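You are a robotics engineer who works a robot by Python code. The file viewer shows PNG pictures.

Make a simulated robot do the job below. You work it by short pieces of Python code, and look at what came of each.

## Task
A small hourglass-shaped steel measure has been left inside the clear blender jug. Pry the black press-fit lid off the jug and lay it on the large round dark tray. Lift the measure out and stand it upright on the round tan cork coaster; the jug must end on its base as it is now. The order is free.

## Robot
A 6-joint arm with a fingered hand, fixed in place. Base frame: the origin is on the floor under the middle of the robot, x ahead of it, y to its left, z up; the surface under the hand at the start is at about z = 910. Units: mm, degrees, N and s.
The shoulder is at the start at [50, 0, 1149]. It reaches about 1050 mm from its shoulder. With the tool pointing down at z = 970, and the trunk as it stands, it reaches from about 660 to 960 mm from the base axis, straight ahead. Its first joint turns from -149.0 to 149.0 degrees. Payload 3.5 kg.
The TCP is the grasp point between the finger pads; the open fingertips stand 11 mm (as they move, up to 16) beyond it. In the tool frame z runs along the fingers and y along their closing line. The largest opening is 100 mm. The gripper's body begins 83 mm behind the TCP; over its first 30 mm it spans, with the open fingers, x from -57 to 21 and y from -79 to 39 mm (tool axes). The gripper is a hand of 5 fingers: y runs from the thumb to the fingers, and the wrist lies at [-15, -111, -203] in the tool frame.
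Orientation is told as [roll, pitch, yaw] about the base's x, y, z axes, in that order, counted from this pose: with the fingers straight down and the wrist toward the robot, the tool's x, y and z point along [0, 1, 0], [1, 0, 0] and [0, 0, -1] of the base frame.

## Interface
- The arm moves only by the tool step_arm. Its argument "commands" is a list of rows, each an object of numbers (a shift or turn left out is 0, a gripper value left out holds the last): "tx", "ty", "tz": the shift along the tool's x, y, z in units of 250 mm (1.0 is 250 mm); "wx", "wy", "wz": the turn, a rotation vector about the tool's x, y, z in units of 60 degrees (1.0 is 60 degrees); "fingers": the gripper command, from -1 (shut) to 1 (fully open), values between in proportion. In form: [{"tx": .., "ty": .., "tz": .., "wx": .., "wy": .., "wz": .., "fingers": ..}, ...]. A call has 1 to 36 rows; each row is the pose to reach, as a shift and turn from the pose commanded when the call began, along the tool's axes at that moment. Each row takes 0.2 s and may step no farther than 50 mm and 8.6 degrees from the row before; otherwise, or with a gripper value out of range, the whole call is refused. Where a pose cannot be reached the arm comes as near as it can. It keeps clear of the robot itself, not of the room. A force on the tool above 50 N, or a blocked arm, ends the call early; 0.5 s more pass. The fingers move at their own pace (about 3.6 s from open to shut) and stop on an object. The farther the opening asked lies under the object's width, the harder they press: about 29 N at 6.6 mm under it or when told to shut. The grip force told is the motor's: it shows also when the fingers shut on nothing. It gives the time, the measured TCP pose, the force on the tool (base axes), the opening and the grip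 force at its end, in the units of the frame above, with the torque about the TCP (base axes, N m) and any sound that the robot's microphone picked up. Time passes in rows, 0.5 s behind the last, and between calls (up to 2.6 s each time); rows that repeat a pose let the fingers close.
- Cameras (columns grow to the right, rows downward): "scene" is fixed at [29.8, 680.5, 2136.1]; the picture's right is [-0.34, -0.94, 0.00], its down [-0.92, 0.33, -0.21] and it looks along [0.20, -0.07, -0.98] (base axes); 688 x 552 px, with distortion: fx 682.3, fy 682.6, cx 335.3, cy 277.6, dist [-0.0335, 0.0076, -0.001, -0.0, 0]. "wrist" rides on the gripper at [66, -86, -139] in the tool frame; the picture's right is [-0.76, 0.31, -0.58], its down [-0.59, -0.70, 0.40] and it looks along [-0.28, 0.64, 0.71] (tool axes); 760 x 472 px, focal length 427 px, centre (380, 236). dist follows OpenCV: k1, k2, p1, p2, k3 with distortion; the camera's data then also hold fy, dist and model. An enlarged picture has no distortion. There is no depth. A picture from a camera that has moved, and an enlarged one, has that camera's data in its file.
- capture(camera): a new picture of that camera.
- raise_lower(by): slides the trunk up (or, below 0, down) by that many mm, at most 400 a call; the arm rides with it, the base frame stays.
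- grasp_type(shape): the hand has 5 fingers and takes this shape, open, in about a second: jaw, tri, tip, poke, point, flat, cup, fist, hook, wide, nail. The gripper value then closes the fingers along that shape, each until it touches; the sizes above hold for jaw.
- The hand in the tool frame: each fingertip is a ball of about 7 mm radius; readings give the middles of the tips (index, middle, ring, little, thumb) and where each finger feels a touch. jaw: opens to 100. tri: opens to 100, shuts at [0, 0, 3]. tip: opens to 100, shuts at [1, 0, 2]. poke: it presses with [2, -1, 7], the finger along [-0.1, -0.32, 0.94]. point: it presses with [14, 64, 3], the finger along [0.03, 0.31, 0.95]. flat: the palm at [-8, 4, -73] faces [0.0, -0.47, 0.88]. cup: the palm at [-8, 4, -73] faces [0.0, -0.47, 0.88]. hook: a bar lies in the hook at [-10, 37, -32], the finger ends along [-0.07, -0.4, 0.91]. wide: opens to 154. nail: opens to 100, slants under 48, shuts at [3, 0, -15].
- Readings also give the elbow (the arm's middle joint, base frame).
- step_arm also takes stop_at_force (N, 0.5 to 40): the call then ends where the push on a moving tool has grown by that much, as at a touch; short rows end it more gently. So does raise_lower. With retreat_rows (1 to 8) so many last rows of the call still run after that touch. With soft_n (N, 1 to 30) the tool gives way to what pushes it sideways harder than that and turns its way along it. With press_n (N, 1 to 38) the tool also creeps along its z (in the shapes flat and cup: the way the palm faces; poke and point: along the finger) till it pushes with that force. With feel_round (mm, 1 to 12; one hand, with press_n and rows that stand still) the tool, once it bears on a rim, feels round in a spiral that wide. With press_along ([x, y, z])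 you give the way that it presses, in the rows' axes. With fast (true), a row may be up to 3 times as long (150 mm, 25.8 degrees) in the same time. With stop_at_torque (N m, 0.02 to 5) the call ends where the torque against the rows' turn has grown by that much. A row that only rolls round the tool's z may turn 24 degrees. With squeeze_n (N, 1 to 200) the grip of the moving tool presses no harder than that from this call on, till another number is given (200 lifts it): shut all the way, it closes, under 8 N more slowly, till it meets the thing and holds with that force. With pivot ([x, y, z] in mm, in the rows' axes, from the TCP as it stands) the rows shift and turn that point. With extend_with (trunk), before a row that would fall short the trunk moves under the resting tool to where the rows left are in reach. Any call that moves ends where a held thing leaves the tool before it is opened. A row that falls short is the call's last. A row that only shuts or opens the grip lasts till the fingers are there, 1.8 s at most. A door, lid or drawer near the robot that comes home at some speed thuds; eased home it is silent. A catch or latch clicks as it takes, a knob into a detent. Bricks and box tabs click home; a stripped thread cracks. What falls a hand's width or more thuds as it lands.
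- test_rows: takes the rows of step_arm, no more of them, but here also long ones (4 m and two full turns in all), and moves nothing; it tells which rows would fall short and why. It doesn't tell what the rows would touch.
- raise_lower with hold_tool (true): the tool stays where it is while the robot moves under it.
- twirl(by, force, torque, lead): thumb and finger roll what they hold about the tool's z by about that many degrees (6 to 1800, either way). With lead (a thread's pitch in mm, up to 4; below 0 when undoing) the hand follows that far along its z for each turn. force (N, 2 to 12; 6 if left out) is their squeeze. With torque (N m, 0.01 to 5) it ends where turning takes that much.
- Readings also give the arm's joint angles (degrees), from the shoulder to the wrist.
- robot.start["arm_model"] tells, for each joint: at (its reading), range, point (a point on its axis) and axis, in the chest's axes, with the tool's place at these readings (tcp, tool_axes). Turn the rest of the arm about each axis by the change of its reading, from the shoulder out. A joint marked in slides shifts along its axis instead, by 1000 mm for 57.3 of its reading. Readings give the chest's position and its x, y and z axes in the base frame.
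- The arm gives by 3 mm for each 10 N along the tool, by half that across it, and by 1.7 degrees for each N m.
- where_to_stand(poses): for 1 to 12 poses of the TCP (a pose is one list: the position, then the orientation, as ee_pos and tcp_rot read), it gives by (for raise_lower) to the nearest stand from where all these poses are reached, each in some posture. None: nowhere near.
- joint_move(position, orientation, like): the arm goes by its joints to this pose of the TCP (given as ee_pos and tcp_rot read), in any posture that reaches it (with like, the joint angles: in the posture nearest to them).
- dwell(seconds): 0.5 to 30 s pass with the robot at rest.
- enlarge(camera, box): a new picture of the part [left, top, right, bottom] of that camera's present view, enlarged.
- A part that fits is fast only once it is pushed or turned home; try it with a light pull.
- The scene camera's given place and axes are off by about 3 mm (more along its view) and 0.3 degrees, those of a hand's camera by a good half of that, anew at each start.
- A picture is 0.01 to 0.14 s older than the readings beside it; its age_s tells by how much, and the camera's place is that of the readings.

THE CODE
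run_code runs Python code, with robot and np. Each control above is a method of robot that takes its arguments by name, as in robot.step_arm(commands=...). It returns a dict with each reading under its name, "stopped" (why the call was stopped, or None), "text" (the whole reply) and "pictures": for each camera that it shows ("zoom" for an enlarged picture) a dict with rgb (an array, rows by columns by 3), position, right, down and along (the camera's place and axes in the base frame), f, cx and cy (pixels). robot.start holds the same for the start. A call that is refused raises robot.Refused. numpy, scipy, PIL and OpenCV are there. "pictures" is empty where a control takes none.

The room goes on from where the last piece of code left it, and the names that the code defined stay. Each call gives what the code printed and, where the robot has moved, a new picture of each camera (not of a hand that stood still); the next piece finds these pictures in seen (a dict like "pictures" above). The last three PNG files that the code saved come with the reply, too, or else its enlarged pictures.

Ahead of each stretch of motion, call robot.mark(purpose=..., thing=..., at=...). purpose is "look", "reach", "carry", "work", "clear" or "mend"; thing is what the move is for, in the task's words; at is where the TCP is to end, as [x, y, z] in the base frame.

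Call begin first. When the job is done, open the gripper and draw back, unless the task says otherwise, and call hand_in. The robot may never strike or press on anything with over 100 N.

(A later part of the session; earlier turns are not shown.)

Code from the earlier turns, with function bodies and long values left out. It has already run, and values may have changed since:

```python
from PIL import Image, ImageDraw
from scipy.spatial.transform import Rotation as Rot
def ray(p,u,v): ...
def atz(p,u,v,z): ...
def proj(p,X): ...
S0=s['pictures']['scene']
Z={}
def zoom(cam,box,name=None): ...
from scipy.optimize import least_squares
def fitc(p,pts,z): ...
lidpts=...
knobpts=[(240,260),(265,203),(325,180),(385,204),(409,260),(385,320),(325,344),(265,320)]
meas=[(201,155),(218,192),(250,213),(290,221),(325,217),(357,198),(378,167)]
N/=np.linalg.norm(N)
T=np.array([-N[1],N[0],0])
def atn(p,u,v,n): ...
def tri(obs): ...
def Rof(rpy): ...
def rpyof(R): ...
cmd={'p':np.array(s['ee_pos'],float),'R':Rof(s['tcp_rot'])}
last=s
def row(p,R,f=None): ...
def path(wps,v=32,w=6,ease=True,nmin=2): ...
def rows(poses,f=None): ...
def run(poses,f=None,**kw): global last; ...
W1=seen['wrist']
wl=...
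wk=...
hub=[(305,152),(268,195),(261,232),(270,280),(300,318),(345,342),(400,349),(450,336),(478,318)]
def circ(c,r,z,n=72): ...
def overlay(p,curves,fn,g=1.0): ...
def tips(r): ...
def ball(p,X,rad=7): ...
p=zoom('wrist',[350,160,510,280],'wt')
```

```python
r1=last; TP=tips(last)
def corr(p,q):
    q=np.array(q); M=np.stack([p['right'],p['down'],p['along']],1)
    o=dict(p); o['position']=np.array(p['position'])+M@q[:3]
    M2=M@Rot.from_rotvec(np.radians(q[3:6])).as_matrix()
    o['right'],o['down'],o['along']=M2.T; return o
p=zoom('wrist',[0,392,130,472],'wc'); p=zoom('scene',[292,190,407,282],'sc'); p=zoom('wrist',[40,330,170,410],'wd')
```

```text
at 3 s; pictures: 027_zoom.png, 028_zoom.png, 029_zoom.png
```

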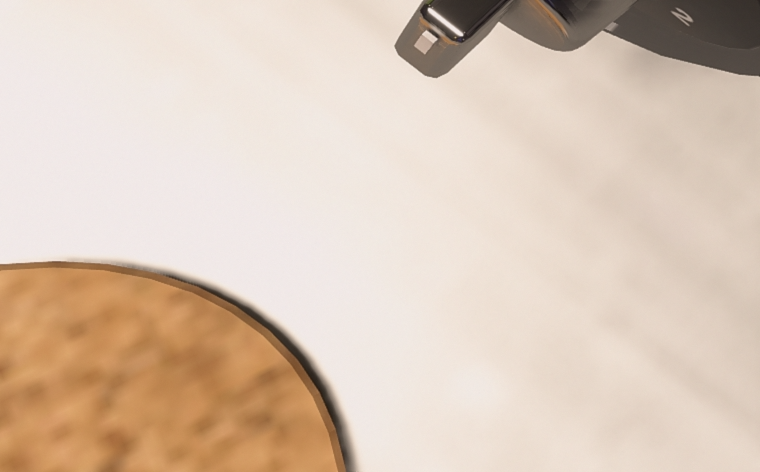

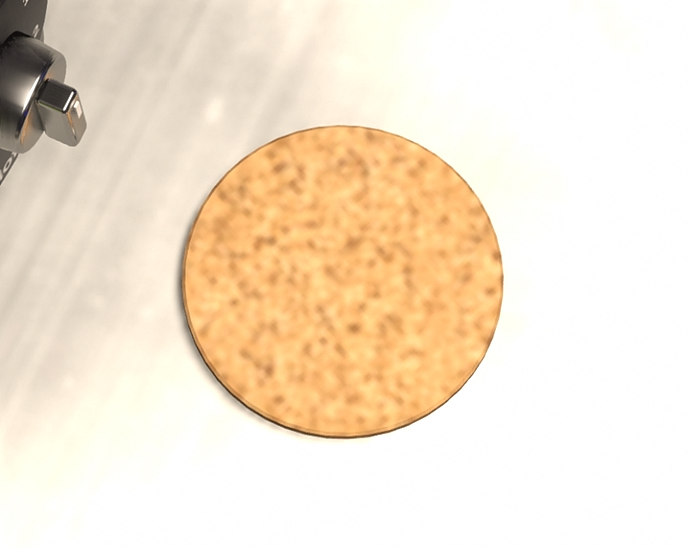

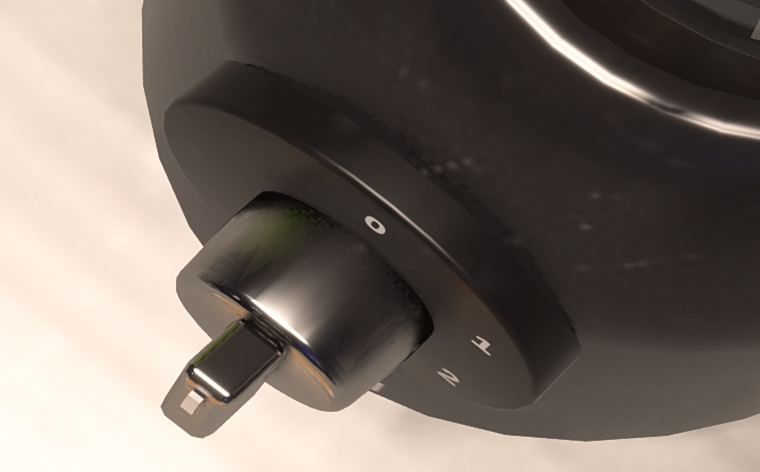

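```python
sc=[(343,125),(420,146),(480,201),(503,280),(485,352),(420,416),(340,435),(260,411),(205,355),(184,280),(207,200),(265,145)]
wc=[(0,265),(65,261),(130,267),(200,286),(255,316),(297,356),(325,400),(344,465)]
def cres(p,pts,c,r,z):
    P=np.array([atz(p,u,v,z)[:2] for u,v in pts]); return np.linalg.norm(P-c,axis=1)-r
def res(x):
    qs,qw=x[:6],x[6:12]; ax=x[12:14]; zl,rl,zh,rh,zk=x[14:19]; cc=x[19:21]; zc,rc=x[21:23]
    Sc=lambda n:corr(Z[n],qs); Wc=lambda n:corr(Z[n],qw)
    o=list(qs/np.array([3,3,5,.3,.3,.3]))+list(qw/np.array([1.8,1.8,3,.18,.18,.18]))
    o+=list((proj(Sc('st'),TP[[0,4]])-np.array([[99,273],[515,362]])).ravel()/4)
    o+=list((proj(Wc('wt'),TP[:3])-np.array([[228,222],[314,306],[425,366]])).ravel()/6)
    o+=list(cres(Sc('lid'),lidpts,ax,rl,zl)/1.5)+list(cres(Wc('wl'),wl,ax,rl,zl)/1.5)
    o+=list(cres(Sc('base'),meas,ax,rh,zh)/0.7)+list(cres(Wc('wm'),hub,ax,rh,zh)/0.7)
    o+=list(cres(Sc('sc'),sc,cc,rc,zc)/0.6)+list(cres(Wc('wc'),wc,cc,rc,zc)/0.6)
    o+=list((proj(Wc('wk'),[*ax,zk])[0]-[404,213])/4)+list((proj(Sc('lid'),[*ax,zk])[0]-[323,254])/4)
    for a,b in [((536,308),(375,225)),((572,261),(482,346))]:
        o+=list(np.array(tri([(Sc('base'),*a),(Wc('wd'),*b)])[1])/0.5)
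    return np.array(o)
f=least_squares(res,[0]*12+[460,685,1271,75,1095,29,1293,332,542,914,48])
np.set_printoptions(precision=2,suppress=True)
print(f.x,f.cost); qs,qw=f.x[:6],f.x[6:12]; AX=f.x[12:14]; CO=f.x[19:21]
Sc=lambda p:corr(Z[p] if isinstance(p,str) else p,qs); Wc=lambda p:corr(Z[p] if isinstance(p,str) else p,qw)
zk=f.x[18]
overlay(Wc('wk'),[circ(AX,23,zk),circ(AX,25.3,zk-4),circ(AX,25.3,zk-10),circ(AX,25.3,zk-16)],'a.png',0.5)
overlay(Wc('wl'),[circ(AX,72,1277),circ(AX,74.5,1273),circ(AX,74.5,1266)],'b.png',0.5)
overlay(Sc('lid'),[circ(AX,23,zk),circ(AX,25.3,zk-4),circ(AX,25.3,zk-10),circ(AX,72,1277),circ(AX,74.5,1273),circ(AX,74.5,1266)],'c.png',0.5)
```

```text
[   1.11    0.74   -0.02   -0.3    -0.01    0.09    3.58    1.     -0.99
   -0.03   -0.05    0.09  458.43  684.3  1273.18   74.48 1091.18   29.4
 1291.99  330.99  542.83  912.23   49.68] 11.182705365699313
at 3 s; pictures: a.png, b.png, c.png
```

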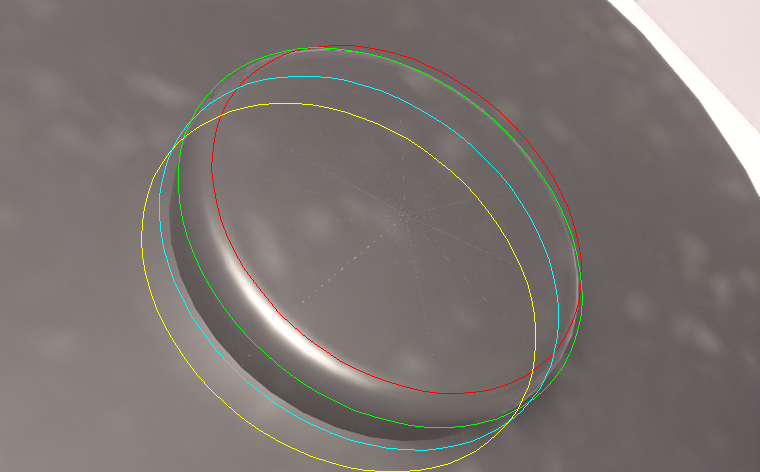

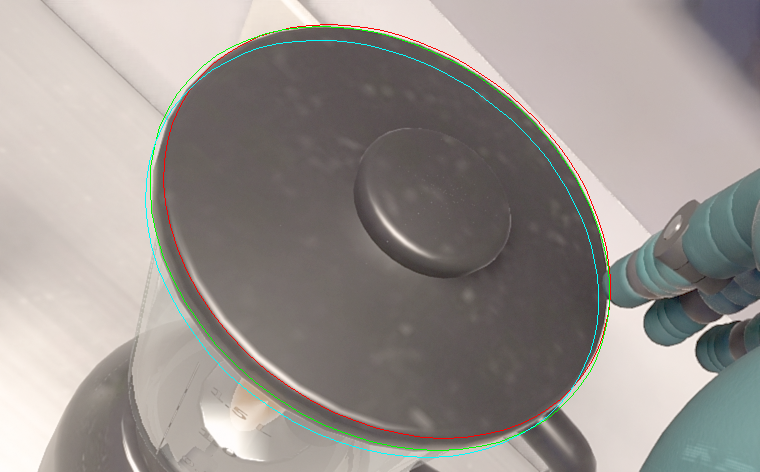

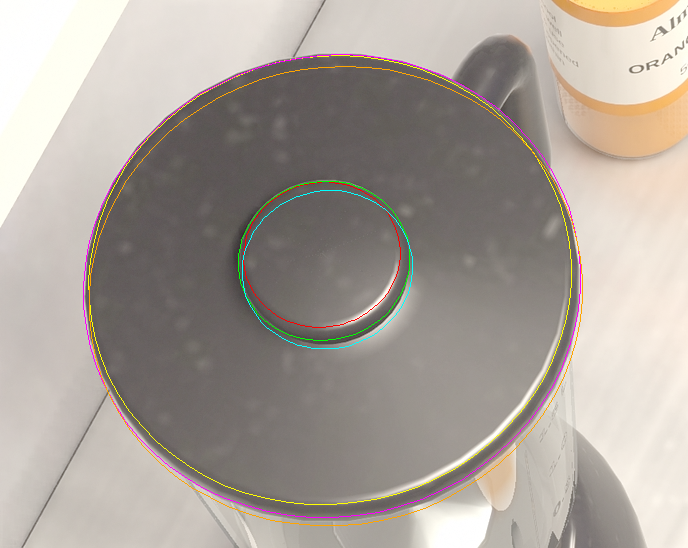

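```python
RL=Rof([0,0,55])
B=np.array([*AX,1312.])
robot.mark(purpose='reach',thing='black press-fit lid',at=[float(AX[0]),float(AX[1]),1291.])
r=robot.grasp_type(shape='tri'); print(r['fingertips'])
ps=path([([459.5,660,1326],RL),(B,RL)],v=26)
r=run(ps,list(np.linspace(0.9,0.36,len(ps))))
print(tips(r))
```

```text
[[9.0, 55.6, -0.4], [-8.9, 56.4, 4.2], [-23.9, -14.9, -33.3], [-35.5, -12.7, -40.7], [0.0, -58.9, 3.0]]
clock: 5.8
ee_pos: [458.0, 684.0, 1310.7]
tcp_rot: [-0.4, 0.2, 55.0]
ft_force: [0.6, -0.4, -0.7]
wrist_torque: [-0.01, 0.0, -0.03]
gripper_width: 72.0
grip_force: 11.3
shape: tri
fingertips: [[8.9, 40.8, 3.7], [-9.5, 40.9, 3.8], [-24.1, -17.9, -40.8], [-32.8, -16.4, -49.4], [-0.2, -42.6, 3.1]]
joint angles: [-58.4, 118.2, 0.0, 16.9, -2.2, -81.3, 2.9]
elbow: [360.0, 510.3, 1470.3]
joints allow a turn about the tool's z of: [50.0, -40.0]
trunk travel left (down, up): [-644.0, 66.0]
chest position: [-1.7, 3.3, 1149.2]
chest axes: [[1.0, 0.0, 0.0011], [0.0, 1.0, -0.0021], [-0.0011, 0.0021, 1.0]]
[[ 474.13  722.5  1306.8 ]
 [ 489.26  712.03 1306.82]
 [ 467.32  655.79 1351.73]
 [ 475.28  652.09 1360.38]
 [ 433.74  648.97 1307.75]]
at 6 s; pictures: scene, wrist
```

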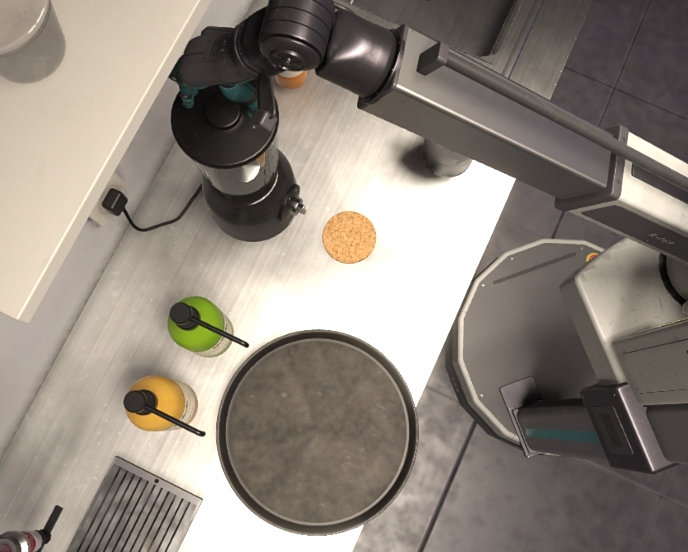

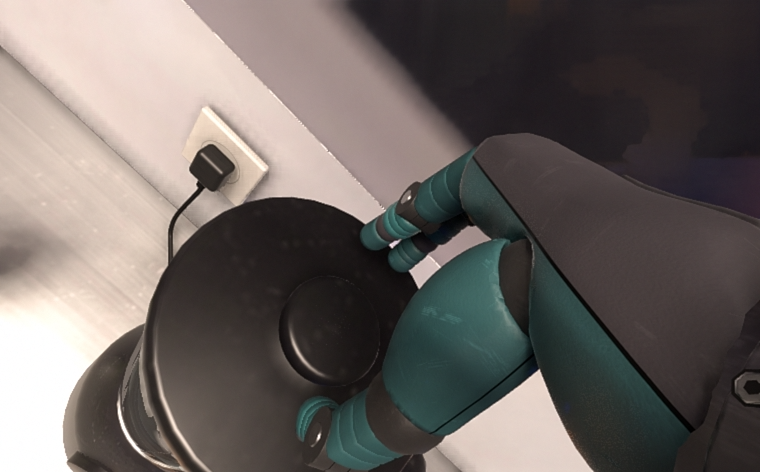

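```python
W2=seen['wrist']
p=zoom('wrist',[240,260,440,400],'wk2')
overlay(Wc(p),[circ(AX,0.3,zk),circ(AX,25,zk-4),circ(AX,25,zk-9),circ(AX,22,zk-16)],'a.png',0.5)
overlay(Wc(W2),[circ(AX,74,1273),circ(AX,25,zk-4)]+[ball(W2,X) for X in tips(last)[[0,1,4]]],'b.png',0.6)
```

```text
at 6 s; pictures: a.png, b.png
```

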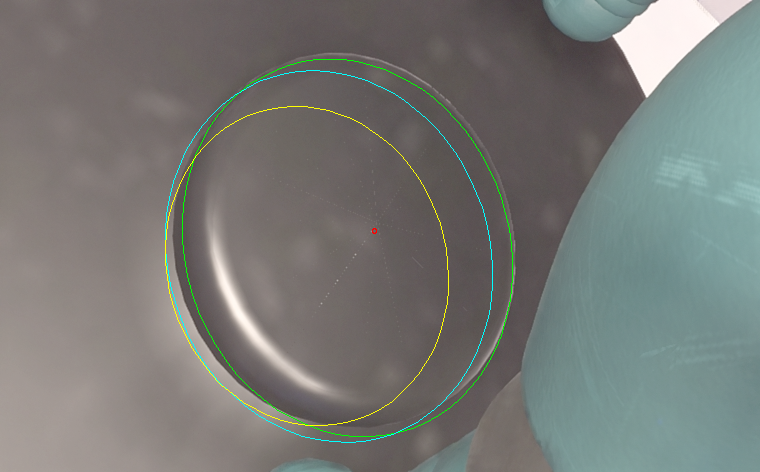

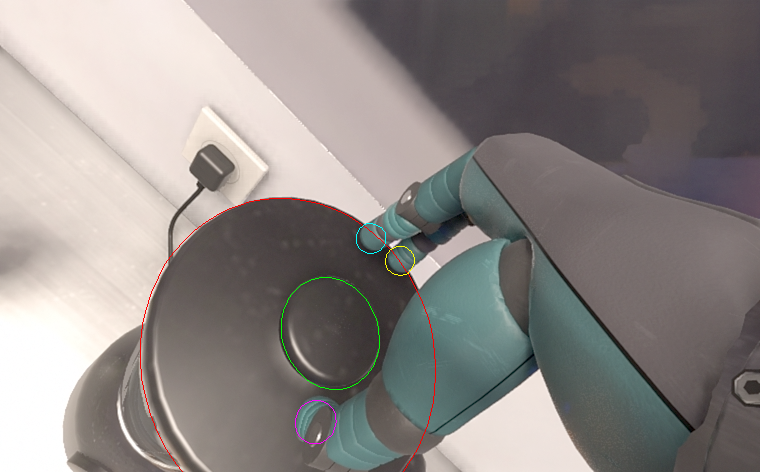

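```python
print(tri([(Wc('wk'),404,213),(Wc('wk2'),376,224),(Sc('lid'),323,254)]))
G=np.array([*AX,1287.5])+RL[:,1]*1.5
r=run(path([(G,RL)],v=6,ease=False),0.36,stop_at_force=3)
print(tips(r))
```

```text
(array([ 458.03,  684.4 , 1292.76]), [np.float64(0.3867722845133305), np.float64(0.6601629965348677), np.float64(0.4017844990922264)])
clock: 7.6
ee_pos: [459.4, 683.8, 1289.2]
tcp_rot: [-0.4, 0.1, 55.0]
ft_force: [0.0, -0.5, -1.2]
wrist_torque: [0.04, 0.04, 0.02]
gripper_width: 68.3
grip_force: 0.1
shape: tri
fingertips: [[8.9, 40.8, 3.7], [-9.5, 40.9, 3.8], [-24.1, -17.9, -40.8], [-32.8, -16.4, -49.4], [0.3, -42.0, 2.8]]
joint angles: [-58.3, 116.7, 0.0, 16.4, -2.2, -79.7, 3.0]
elbow: [362.6, 504.5, 1450.7]
joints allow a turn about the tool's z of: [60.0, -50.0]
trunk travel left (down, up): [-644.0, 66.0]
chest position: [-1.7, 3.2, 1149.2]
chest axes: [[1.0, 0.0, 0.0011], [0.0, 1.0, -0.002], [-0.0011, 0.002, 1.0]]
stopped in row 5: the force on the tool changed by as much as was asked; the commanded pose now lies on the row's line, as far along as the tool got
[[ 475.53  722.31 1285.37]
 [ 490.66  711.83 1285.4 ]
 [ 468.68  655.54 1330.2 ]
 [ 476.63  651.82 1338.86]
 [ 435.08  649.55 1286.47]]
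at 8 s; pictures: scene, wrist
```

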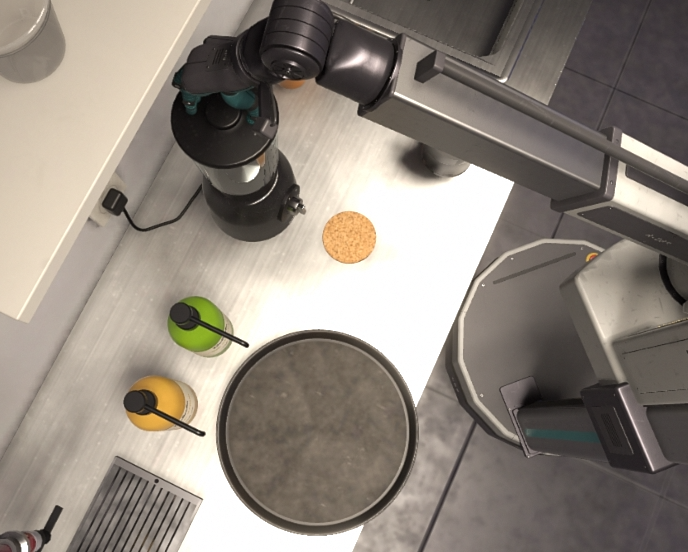

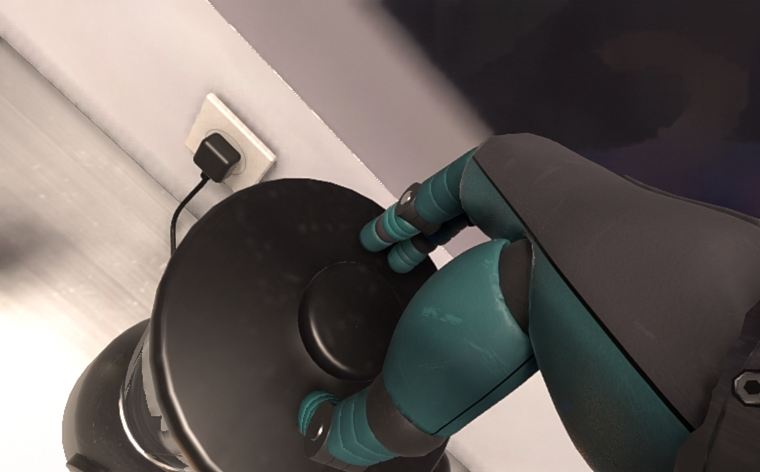

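```python
cmd['R']=RL
W3=seen['wrist']; S3=seen['scene']
pre_s=zoom('scene',[165,70,310,245],'pre_s')
r=run([(cmd['p'].copy(),RL)]*2,-1)
print(tips(r))
```

```text
clock: 9.7
ee_pos: [459.4, 683.9, 1289.3]
tcp_rot: [-0.3, 0.1, 55.0]
ft_force: [-0.1, 0.3, -0.4]
mean force: [0.04, -0.04, 0.38]
wrist_torque: [0.01, -0.02, 0.0]
gripper_width: 36.7
grip_force: 28.4
shape: tri
fingertips: [[8.5, 26.9, 3.5], [-8.8, 25.6, 3.7], [-22.5, -19.3, -47.3], [-32.5, -18.0, -56.7], [-0.1, -30.7, 3.3]]
touch: [[9.0, 22.8, 3.6], [-9.0, 21.6, 5.0], -, -, [0.4, -25.4, 2.1]]
joint angles: [-58.3, 116.7, 0.0, 16.4, -2.2, -79.7, 3.0]
elbow: [362.6, 504.5, 1450.7]
joints allow a turn about the tool's z of: [60.0, -50.0]
trunk travel left (down, up): [-644.0, 66.0]
chest position: [-1.7, 3.2, 1149.2]
chest axes: [[1.0, 0.0, 0.0011], [0.0, 1.0, -0.002], [-0.0011, 0.002, 1.0]]
[[ 467.88  710.79 1285.71]
 [ 481.3   699.81 1285.6 ]
 [ 466.61  655.39 1336.75]
 [ 475.51  650.77 1346.2 ]
 [ 441.88  658.68 1286.05]]
at 10 s; pictures: scene, wrist, 036_zoom.png
```

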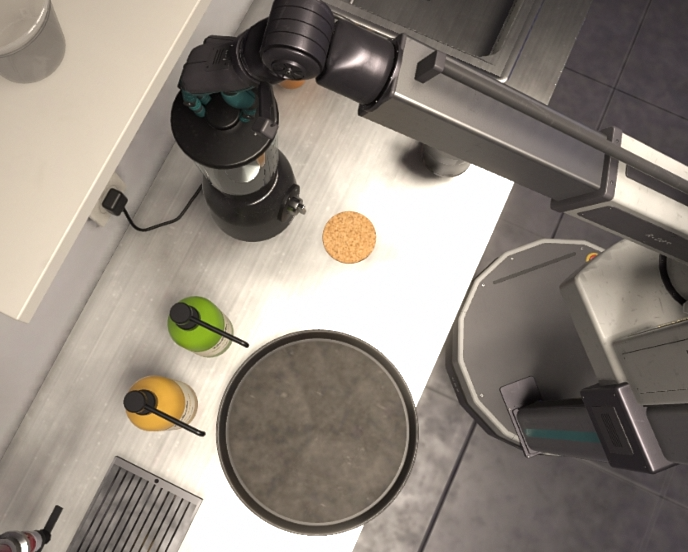

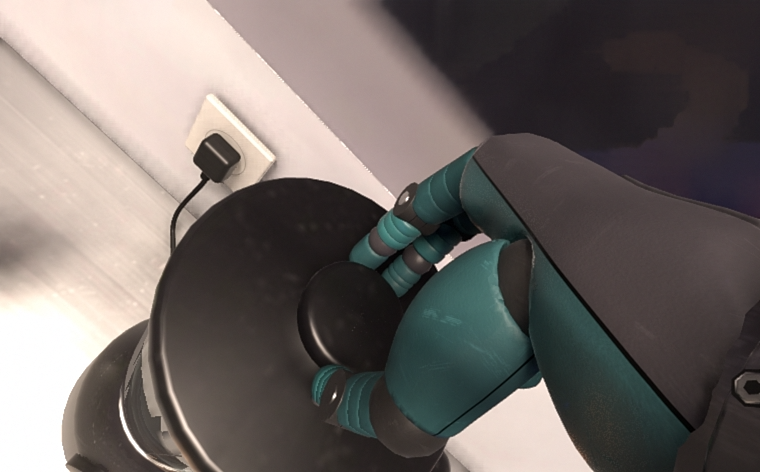

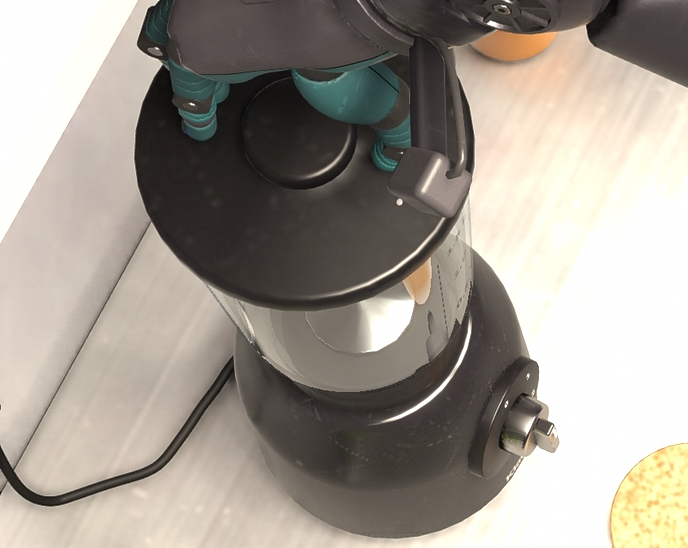

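```python
G0=cmd['p'].copy()
piv=G0+RL@np.array([0,-72,18.])
def pry(a,up):
    R=RL@Rot.from_euler('x',-a,degrees=True).as_matrix()
    return (piv-R@np.array([0,-72,18.])+[0,0,up],R)
ps=[pry(4*u,3*u) for u in np.linspace(0,1,7)[1:]]
robot.mark(purpose='work',thing='black press-fit lid',at=ps[-1][0].tolist())
r=run(ps,-1,stop_at_force=20)
print(ps[-1][0],rpyof(ps[-1][1]))
p=zoom('scene',[165,70,310,245],'post_s')
```

```text
clock: 11.3
ee_pos: [458.9, 683.4, 1297.3]
tcp_rot: [0.0, -4.0, 54.9]
ft_force: [-0.6, 0.1, -0.3]
wrist_torque: [0.02, 0.01, 0.01]
gripper_width: 35.9
grip_force: 28.7
shape: tri
fingertips: [[8.5, 26.9, 3.5], [-8.0, 26.1, 3.9], [-22.8, -20.0, -55.0], [-32.3, -17.7, -61.9], [-0.1, -30.7, 3.3]]
touch: [[10.0, 23.4, 4.3], [-7.7, 22.1, 4.6], -, -, [-0.1, -25.9, 3.8]]
joint angles: [-58.3, 117.2, 0.0, 15.6, -2.1, -76.2, 3.1]
elbow: [354.2, 494.1, 1447.5]
joints allow a turn about the tool's z of: [60.0, -60.0]
trunk travel left (down, up): [-644.0, 66.0]
chest position: [-1.7, 3.3, 1149.2]
chest axes: [[1.0, 0.0, 0.001], [0.0, 1.0, -0.0021], [-0.001, 0.0021, 1.0]]
[ 458.58  682.63 1297.18] [ 0. -4. 55.]
at 11 s; pictures: scene, wrist, 040_zoom.png
```

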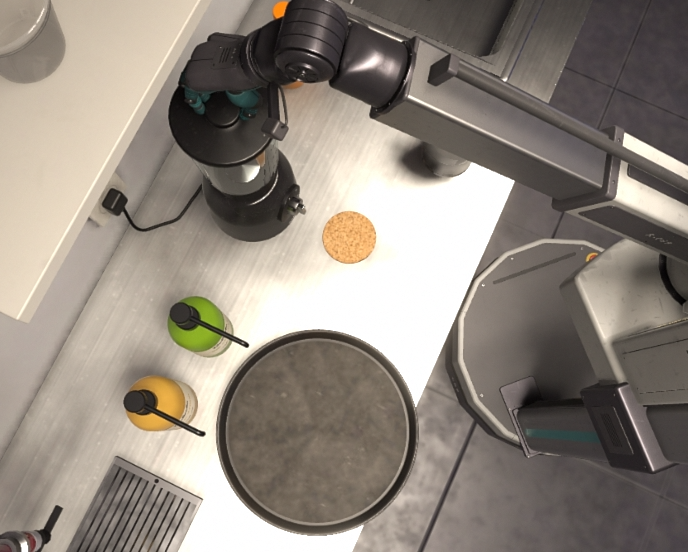

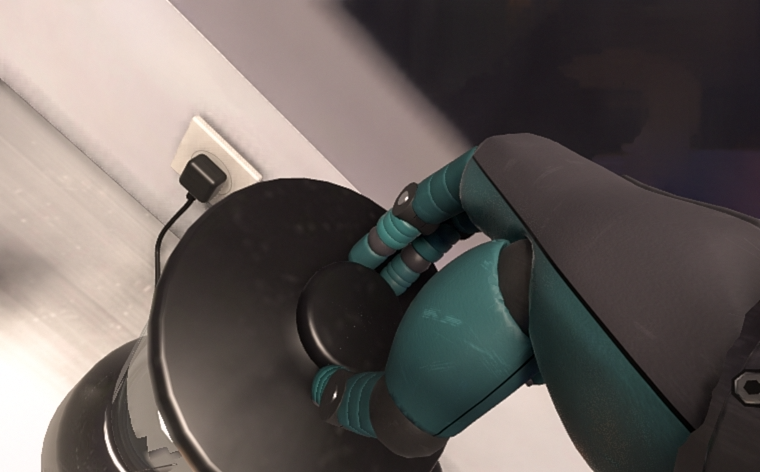

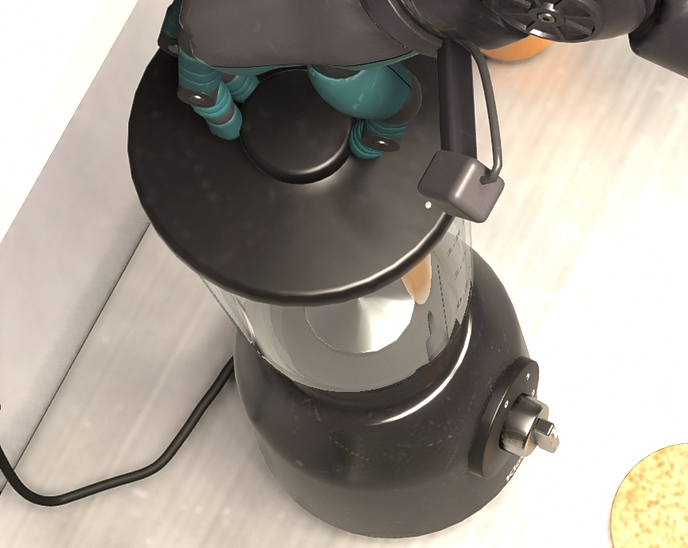

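```python
U=G0+[-1,-1.5,42]
robot.mark(purpose='carry',thing='black press-fit lid',at=U.tolist())
r=run(path([(U,Rof([0,-2,55]))],v=6,ease=False),-1,stop_at_force=10)
S0c=Sc(S0)
trp=[(217,432),(245,360),(317,330),(390,360),(418,432),(390,503),(317,535),(245,503)]
print('tray',fitc(S0c,trp,930), fitc(S0c,[(226,432),(317,339),(409,432),(317,524)],915))
for z in (1100,1150,1200,1250):
    print(z,[atz(S0c,*uv,z)[:2] for uv in [(183,315),(247,345),(138,402),(203,434)]])
print('feet',atz(S0c,211,335,910),atz(S0c,175,405,910))
p=zoom('scene',[150,50,310,245],'post_s2')
```

```text
clock: 13.2
ee_pos: [458.1, 685.1, 1331.1]
tcp_rot: [0.2, -1.9, 55.0]
ft_force: [0.2, -0.8, -0.6]
wrist_torque: [0.02, 0.0, 0.04]
gripper_width: 35.8
grip_force: 28.9
shape: tri
fingertips: [[8.5, 26.9, 3.5], [-8.0, 26.1, 3.9], [-22.8, -20.0, -55.0], [-32.3, -17.7, -61.9], [1.2, -31.3, 3.1]]
touch: [[8.8, 22.6, 4.7], [-7.1, 22.2, 4.0], -, -, [1.5, -25.9, 2.9]]
joint angles: [-58.3, 119.5, 0.0, 17.0, -1.9, -80.5, 3.1]
elbow: [360.7, 498.0, 1481.3]
joints allow a turn about the tool's z of: [50.0, -40.0]
trunk travel left (down, up): [-644.0, 66.0]
chest position: [-1.6, 3.3, 1149.2]
chest axes: [[1.0, 0.0, 0.001], [0.0, 1.0, -0.0021], [-0.001, 0.0021, 1.0]]
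tray (array([ 22.68, 715.33, 174.05]), np.float64(1.3387199833523766)) (array([ 22.57, 715.75, 159.44]), np.float64(0.8078569240744855))
1100 [array([255.41, 846.87]), array([178.19, 768.9 ]), array([152.55, 950.22]), array([ 74.82, 872.54])]
1150 [array([244.47, 838.8 ]), array([170.98, 764.59]), array([146.58, 937.16]), array([ 72.6 , 863.24])]
1200 [array([233.53, 830.73]), array([163.76, 760.29]), array([140.6 , 924.11]), array([ 70.37, 853.93])]
1250 [array([222.59, 822.66]), array([156.55, 755.98]), array([134.62, 911.05]), array([ 68.15, 844.62])]
feet [244.89 840.76 910.  ] [147.97 939.32 910.  ]
at 13 s; pictures: scene, wrist, 043_zoom.png
```

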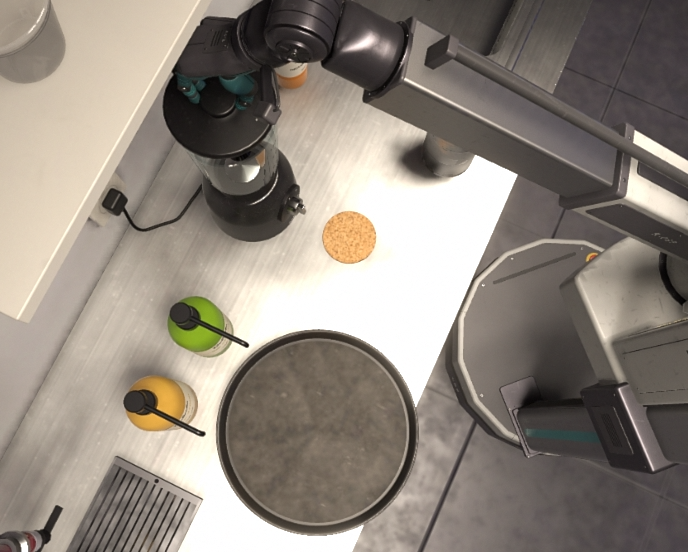

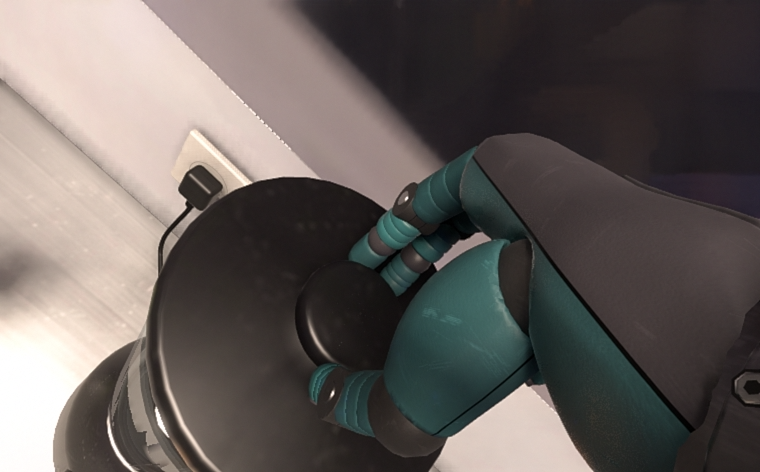

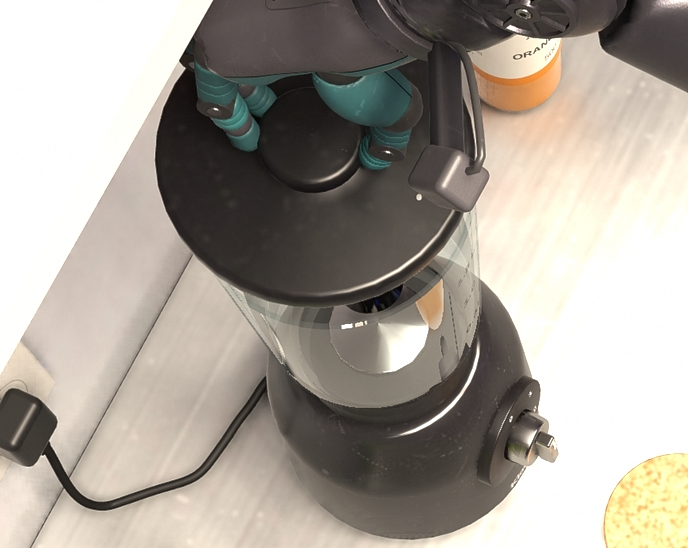

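```python
RT=Rof([0,0,92])
TR=np.array([20,710.])
ps=path([([400,668,1339],Rof([0,0,60])),([285,660,1332],Rof([0,0,70])),([70,688,1180],Rof([0,0,88])),([22,708,1040],RT),([*TR,966],RT)],v=36)
t=robot.test_rows(commands=rows(ps+[(np.array([*TR,930]),RT)])); print(len(ps),t['text'])
if t['text'].startswith('every row'):
    robot.mark(purpose='carry',thing='black press-fit lid',at=[20,710,945])
    r=run(ps,-1)
    if not r['stopped']:
        r=run(path([([*TR,928],RT)],v=4,ease=False),-1,stop_at_force=3)
p=zoom('scene',[165,60,295,200],'in1')
```

```text
24 every row is in reach
fingertips at the last pose, as now bent (base frame): [[10.0, 739.0, 926.0], [27.0, 739.0, 926.0], [44.0, 693.0, 985.0], [53.0, 696.0, 992.0], [20.0, 681.0, 927.0]]
clock: 18.9
ee_pos: [20.5, 713.4, 967.3]
tcp_rot: [0.2, -0.1, 91.8]
ft_force: [0.6, -0.6, -0.5]
wrist_torque: [0.01, 0.02, -0.04]
gripper_width: 35.2
grip_force: 29.2
shape: tri
fingertips: [[8.5, 26.9, 3.5], [-8.0, 26.1, 3.9], [-22.8, -20.0, -55.0], [-32.3, -17.7, -61.9], [1.2, -31.3, 3.1]]
touch: [[8.9, 23.2, 3.9], [-6.4, 21.9, 3.9], -, -, [2.4, -25.6, 3.0]]
joint angles: [-90.7, 92.1, 0.0, 6.9, 1.1, -54.9, -1.2]
elbow: [41.8, 501.2, 1168.3]
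joints allow a turn about the tool's z of: [20.0, -120.0]
trunk travel left (down, up): [-644.0, 66.0]
chest position: [-2.0, 2.1, 1146.7]
chest axes: [[1.0, 0.0, 0.0019], [0.0, 1.0, -0.0021], [-0.0019, 0.0021, 1.0]]
clock: 20.6
ee_pos: [20.1, 711.9, 950.3]
tcp_rot: [0.2, -0.1, 91.8]
ft_force: [0.5, -0.3, 1.7]
wrist_torque: [0.0, -0.03, -0.01]
gripper_width: 35.2
grip_force: 28.7
shape: tri
fingertips: [[9.4, 26.5, 2.8], [-8.0, 26.1, 3.9], [-22.8, -20.0, -55.0], [-32.3, -17.7, -61.9], [-0.3, -30.9, 3.3]]
touch: [[8.6, 22.9, 4.5], [-5.9, 21.8, 4.2], -, -, [1.3, -26.0, 3.1]]
joint angles: [-90.8, 90.6, 0.0, 6.8, 1.0, -53.4, -1.1]
elbow: [43.4, 498.0, 1152.1]
joints allow a turn about the tool's z of: [20.0, -130.0]
trunk travel left (down, up): [-644.0, 66.0]
chest position: [-1.9, 1.9, 1146.6]
chest axes: [[1.0, 0.0, 0.0019], [0.0, 1.0, -0.002], [-0.0019, 0.002, 1.0]]
stopped in row 6: the force on the tool changed by as much as was asked; the commanded pose now lies on the row's line, as far along as the tool got
at 21 s; pictures: scene, wrist, 048_zoom.png
```

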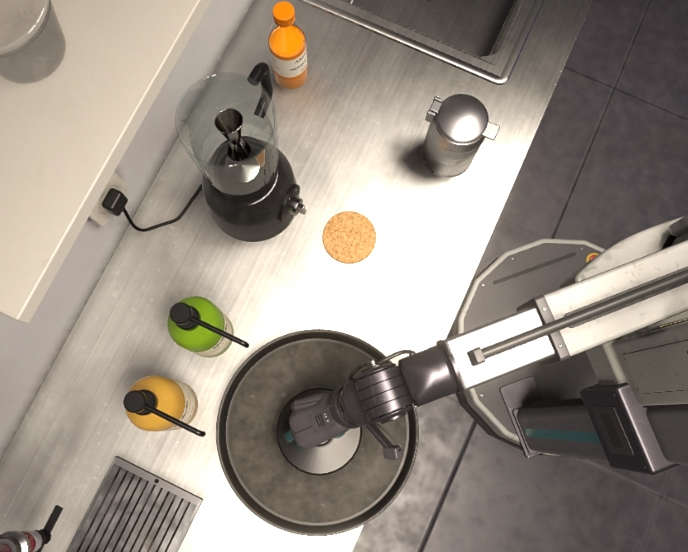

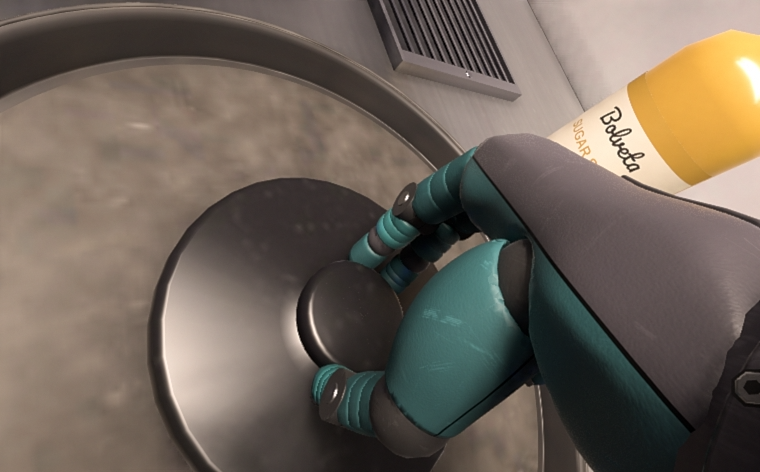

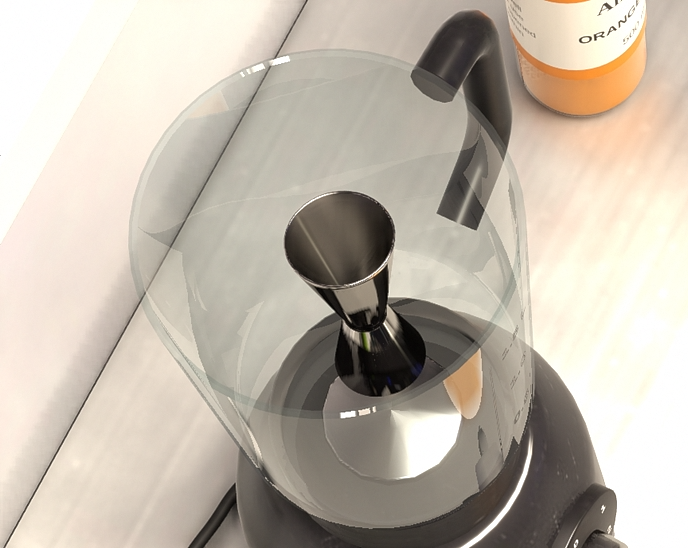

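```python
cmd['R']=RT
p=zoom('scene',[178,95,293,187],'in2')
rim=[(129,240),(145,170),(195,102),(255,63),(325,48),(400,61),(510,160),(524,225),(510,300),(465,365),(400,405),(325,418),(250,404),(185,363),(143,303)]
for z in (1262,1266,1270,1274): print(z,fitc(Sc('in1'),rim,z))
top=[(285,240),(300,205),(340,190),(380,203),(396,240),(380,275),(340,290),(300,275)]
bot=[(334,355),(342,380),(360,393),(382,397),(405,390),(421,373),(426,352)]
for z in range(1080,1240,10): print(z,fitc(Sc('in1'),top,z)[0],fitc(Sc('in1'),bot,z)[0],fitc(Wc('wm'),[(422,255),(432,285),(460,308),(495,318),(525,313),(545,300)],z)[0], atz(Sc('in1'),365,312,z)[:2])
```

```text
1262 (array([460.6 , 684.07,  69.86]), np.float64(0.7665887718655142))
1266 (array([458.62, 684.05,  69.54]), np.float64(0.7630802242931622))
1270 (array([456.64, 684.03,  69.22]), np.float64(0.7595716773757175))
1274 (array([454.67, 684.01,  68.9 ]), np.float64(0.756063130639788))
1080 [544.91 681.19  23.42] [490.   681.57  19.49] [488.07 684.67  19.08] [510.03 681.68]
1090 [540.02 681.17  23.2 ] [485.63 681.55  19.3 ] [484.8 681.4  18.6] [505.47 681.66]
1100 [535.13 681.16  22.98] [481.27 681.54  19.12] [481.53 678.12  18.11] [500.92 681.64]
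1110 [530.25 681.14  22.76] [476.9  681.52  18.93] [478.25 674.84  17.62] [496.36 681.62]
1120 [525.36 681.13  22.54] [472.53 681.5   18.75] [474.98 671.56  17.13] [491.8  681.61]
1130 [520.47 681.11  22.31] [468.16 681.48  18.56] [471.71 668.28  16.65] [487.24 681.59]
1140 [515.58 681.1   22.09] [463.79 681.46  18.38] [468.44 665.    16.16] [482.68 681.57]
1150 [510.69 681.09  21.87] [459.43 681.45  18.2 ] [465.16 661.72  15.67] [478.13 681.55]
1160 [505.81 681.07  21.65] [455.06 681.43  18.01] [461.89 658.44  15.18] [473.57 681.53]
1170 [500.92 681.06  21.43] [450.69 681.41  17.83] [458.62 655.17  14.69] [469.01 681.51]
1180 [496.03 681.04  21.21] [446.32 681.39  17.64] [455.35 651.89  14.21] [464.45 681.49]
1190 [491.14 681.03  20.98] [441.95 681.38  17.46] [452.08 648.61  13.72] [459.9  681.47]
1200 [486.25 681.02  20.76] [437.58 681.36  17.27] [448.8  645.33  13.23] [455.34 681.46]
1210 [481.36 681.    20.54] [433.22 681.34  17.09] [445.53 642.05  12.74] [450.78 681.44]
1220 [476.48 680.99  20.32] [428.85 681.32  16.9 ] [442.26 638.77  12.26] [446.22 681.42]
1230 [471.59 680.97  20.1 ] [424.48 681.3   16.72] [438.99 635.49  11.77] [441.66 681.4 ]
at 21 s; pictures: 050_zoom.png
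```

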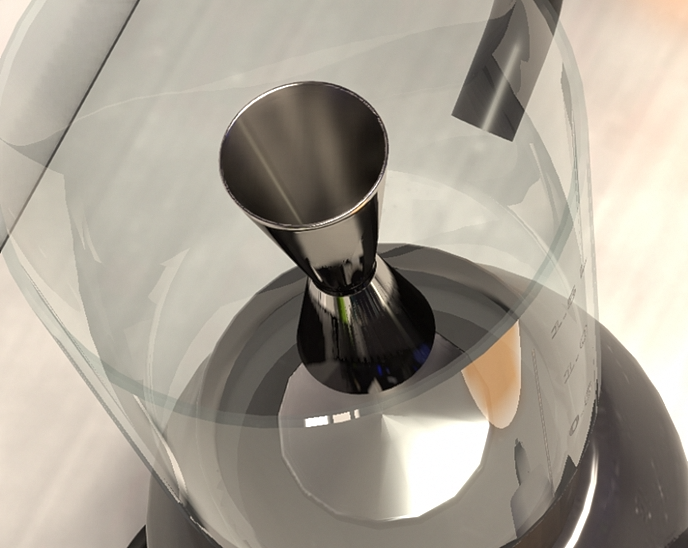

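```python
def totool(X,pos,rpy): return Rof(rpy).T@(np.array(X)-np.array(pos))
X,e=tri([(Sc('st'),120,243),(Wc('wt'),325,100)]); print('index disc open',totool(X,r1['ee_pos'],r1['tcp_rot']),e)
X,e=tri([(Sc('st'),512,351),(Wc(W1),308,453)]); print('thumb disc open',totool(X,r1['ee_pos'],r1['tcp_rot']),e)
r_tray=last
p=zoom('scene',[275,368,410,476],'ht'); 
def tl(r,pts): return np.array(r['ee_pos'])+np.atleast_2d(pts)@Rof(r['tcp_rot']).T
overlay(Sc(p),[ball(Sc(p),X) for X in tips(last)]+[tl(last,[[-58,-53,-80],[24,-53,-80],[24,40,-80],[-58,40,-80],[-58,-53,-80]])],'a.png',0.7)
p=zoom('wrist',[280,110,760,472],'hw'); overlay(Wc(p),[ball(Wc(p),X) for X in tips(last)],'b.png',0.6)
```

```text
index disc open [ 15.33  41.25 -36.46] [np.float64(1.0732150122071618), np.float64(1.0732150122071804)]
thumb disc open [ 16.74 -62.51 -36.22] [np.float64(0.27293987647892565), np.float64(0.2729398764788437)]
at 21 s; pictures: a.png, b.png
```

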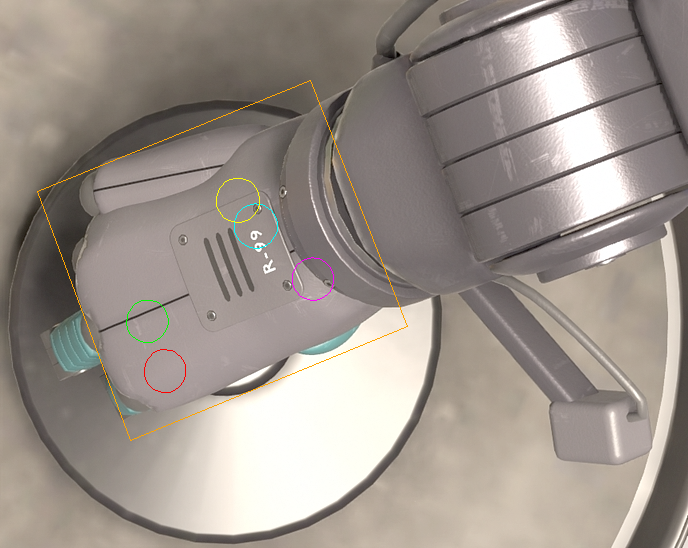

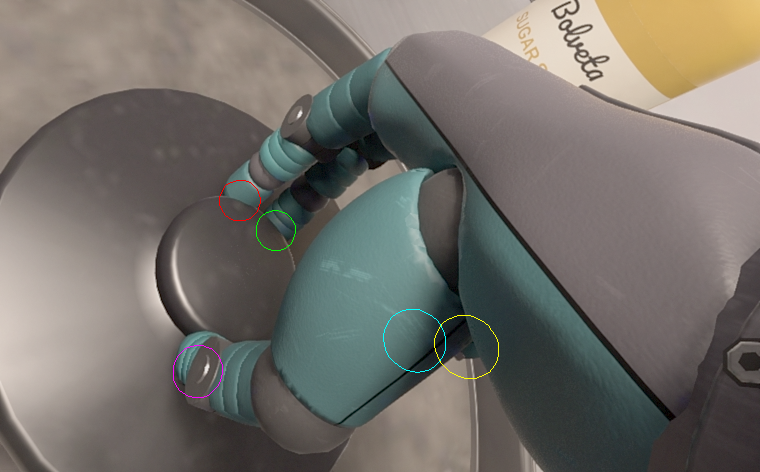

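```python
def camtool(p,pos,rpy):
    R=Rof(rpy); o=dict(p); o['position']=R.T@(p['position']-np.array(pos))
    for k in ('right','down','along'): o[k]=R.T@p[k]
    return o
Cw=camtool(Wc('hw'),last['ee_pos'],last['tcp_rot']); Ct=camtool(Sc('ht'),last['ee_pos'],last['tcp_rot'])
Cp=camtool(Sc('post_s'),[458.9,683.4,1297.3],[0,-4,54.9]); Co=camtool(Sc('st'),r1['ee_pos'],r1['tcp_rot']); Cq=camtool(Sc('pre_s'),[459.4,683.8,1289.2],[-0.4,0.1,55])
Cw3=camtool(Wc(W3),[459.4,683.8,1289.2],[-0.4,0.1,55]); Cw1=camtool(Wc(W1),r1['ee_pos'],r1['tcp_rot'])
print('idx disc closed',tri([(Cw,297,117),(Cp,200,98)]))
print('idx disc 68',tri([(Cw3,408,197),(Cq,192,105)]))
print('th disc closed',tri([(Cw,205,372),(Cp,382,144)]))
print('th mcp open',tri([(Cw1,398,415),(Co,472,250)]))
print('mid disc', [atz(Cp,170,45,z) for z in (-30,-36,-42)], [atz(Cq,155,51,z) for z in (-30,-36,-42)])
print('screws',tri([(Ct,212,316),(Co,276,57)]),tri([(Ct,288,286),(Co,375,37)]))
for n,uv,z in [('midpip',(48,350),-36),('idx',(125,412),-45),('palmA',(135,410),-80),('palmB',(76,260),-80),('lfA',(82,185),-80),('lfB',(100,163),-85),('lfC',(170,135),-100),('lfD',(240,124),-120),('thumb',(350,340),-60),('hA',(408,65),-195),('hB',(495,280),-195),('hC',(650,220),-215)]:
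    print(n,atz(Ct,*uv,z))
```

```text
idx disc closed (array([ 19.15,  31.1 , -39.83]), [np.float64(0.720394958462616), np.float64(0.7203949584626151)])
idx disc 68 (array([ 17.01,  34.35, -37.34]), [np.float64(0.28178600405218124), np.float64(0.2817860040521461)])
th disc closed (array([ 12.57, -42.67, -30.39]), [np.float64(0.3207206709967472), np.float64(0.32072067099676804)])
th mcp open (array([ -0.94, -46.56, -45.18]), [np.float64(1.4784774478726213), np.float64(1.4784774478726046)])
mid disc [array([ -4.28,  52.44, -30.  ]), array([ -1.7 ,  50.67, -36.  ]), array([  0.88,  48.89, -42.  ])] [array([ -5.36,  59.13, -30.  ]), array([ -2.8 ,  56.85, -36.  ]), array([ -0.23,  54.57, -42.  ])]
screws (array([  -2.44,    0.22, -111.18]), [np.float64(1.6617331356026779), np.float64(1.6617331356026976)]) (array([  -2.18,  -24.76, -129.89]), [np.float64(1.6919934727581467), np.float64(1.6919934727581896)])
midpip [-11.45  57.53 -36.  ]
idx [ 15.94  40.75 -45.  ]
palmA [ 15.94  35.45 -80.  ]
palmB [-33.65  36.17 -80.  ]
lfA [-54.62  26.12 -80.  ]
lfB [-58.66  18.16 -85.  ]
lfC [ -57.84   -5.82 -100.  ]
lfD [ -52.    -27.35 -120.  ]
thumb [ 21.48 -34.83 -60.  ]
hA [ -46.29  -78.15 -195.  ]
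hB [  18.34  -78.35 -195.  ]
hC [  18.77 -123.43 -215.  ]
at 21 s; pictures: none, as the robot has not moved
```

```python
def hand(yt=33):
    ch=[[(9,yt,3.5,7.5),(9,yt*0.7+15,-15,8),(9,yt*0.25+25,-38,10),(9,24,-80,13)],
        [(-9,yt,3.7,7.5),(-10,yt*0.75+21,-13,8),(-11,yt*0.42+38,-36,10),(-11,26,-78,13)],
        [(-23,-19,-48,8),(-24,-12,-33,8),(-27,12,-38,10),(-28,24,-80,13)],
        [(-33,-17,-55,8),(-37,-12,-42,8),(-43,4,-48,9),(-47,17,-82,12),(-46,-10,-100,13),(-40,-35,-115,14)],
        [(0,-yt-1,3,8),(3,-yt*0.7-22,-28,11),(5,-yt*0.3-30,-50,15),(5,-30,-70,18),(3,-25,-90,20)],
        [(-15,-10,-100,18),(-15,-55,-128,35),(-15,-111,-203,48)],[(66,-88,-143,20),(20,-80,-160,10)]]
    o=[];nm=[]
    for i,c in enumerate(ch):
        c=np.array(c,float)
        for j,(a,b) in enumerate(zip(c[:-1],c[1:])):
            for u in np.linspace(0,1,5): o.append(a+u*(b-a)); nm.append((['idx','mid','ring','lit','th','wr','cam'][i],j+u))
    return np.array(o),nm
ZR=1267.
def jugclr(P,rad):
    rr=np.linalg.norm(P[:,:2]-AX,axis=1); zz=np.clip(P[:,2],1091,ZR)
    rw=61.5+(zz-1091)/(ZR-1091)*6.3
    d=np.hypot(rr-rw,P[:,2]-zz); d=np.where((P[:,2]<ZR)&(rr>rw)&(rr<95),-d,d)
    return d-1.7-rad
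ME=np.array([485.3,681.3]); H,nm=hand(33)
def clr(p,R,H=H):
    c=jugclr(p+H[:,:3]@R.T,H[:,3]); return c.min(),nm[c.argmin()]
def gpose(R,z=1191): return np.array([*ME,z])-R@np.array([0,-1,3.3])
for yaw in (25,40,55,65,75,85,95):
    out=[]
    for roll in range(-34,1,2):
        for pitch in range(-20,22,2):
            R=Rof([roll,pitch,yaw]); c=clr(gpose(R),R); out.append((round(c[0],1),roll,pitch,c[1]))
    print(yaw,max(out),max(o for o in out if o[1]>=-20 and abs(o[2])<=10),max(o for o in out if o[2]==0))
```

```text
25 (np.float64(-7.6), -12, -20, ('mid', np.float64(1.0))) (np.float64(-13.8), -20, -10, ('mid', np.float64(2.0))) (np.float64(-21.2), -32, 0, ('mid', np.float64(2.0)))
40 (np.float64(-5.8), -18, -18, ('wr', np.float64(1.0))) (np.float64(-10.6), -20, -10, ('mid', np.float64(2.0))) (np.float64(-17.1), -34, 0, ('mid', np.float64(2.0)))
55 (np.float64(-3.3), -20, -16, ('wr', np.float64(1.0))) (np.float64(-6.4), -20, -10, ('mid', np.float64(2.0))) (np.float64(-11.9), -34, 0, ('mid', np.float64(2.0)))
65 (np.float64(-1.1), -20, -14, ('mid', np.float64(1.0))) (np.float64(-3.0), -20, -10, ('mid', np.float64(2.0))) (np.float64(-8.0), -34, 0, ('mid', np.float64(2.0)))
75 (np.float64(1.3), -20, -12, ('mid', np.float64(1.0))) (np.float64(0.4), -20, -10, ('mid', np.float64(1.0))) (np.float64(-3.8), -34, 0, ('mid', np.float64(2.0)))
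85 (np.float64(3.9), -28, -6, ('mid', np.float64(2.0))) (np.float64(3.0), -20, -8, ('th', np.float64(1.0))) (np.float64(0.7), -34, 0, ('mid', np.float64(2.0)))
95 (np.float64(4.0), -34, 2, ('mid', np.float64(2.0))) (np.float64(1.9), -20, 0, ('mid', np.float64(2.0))) (np.float64(3.4), -34, 0, ('th', np.float64(1.0)))
at 21 s; pictures: none, as the robot has not moved
```

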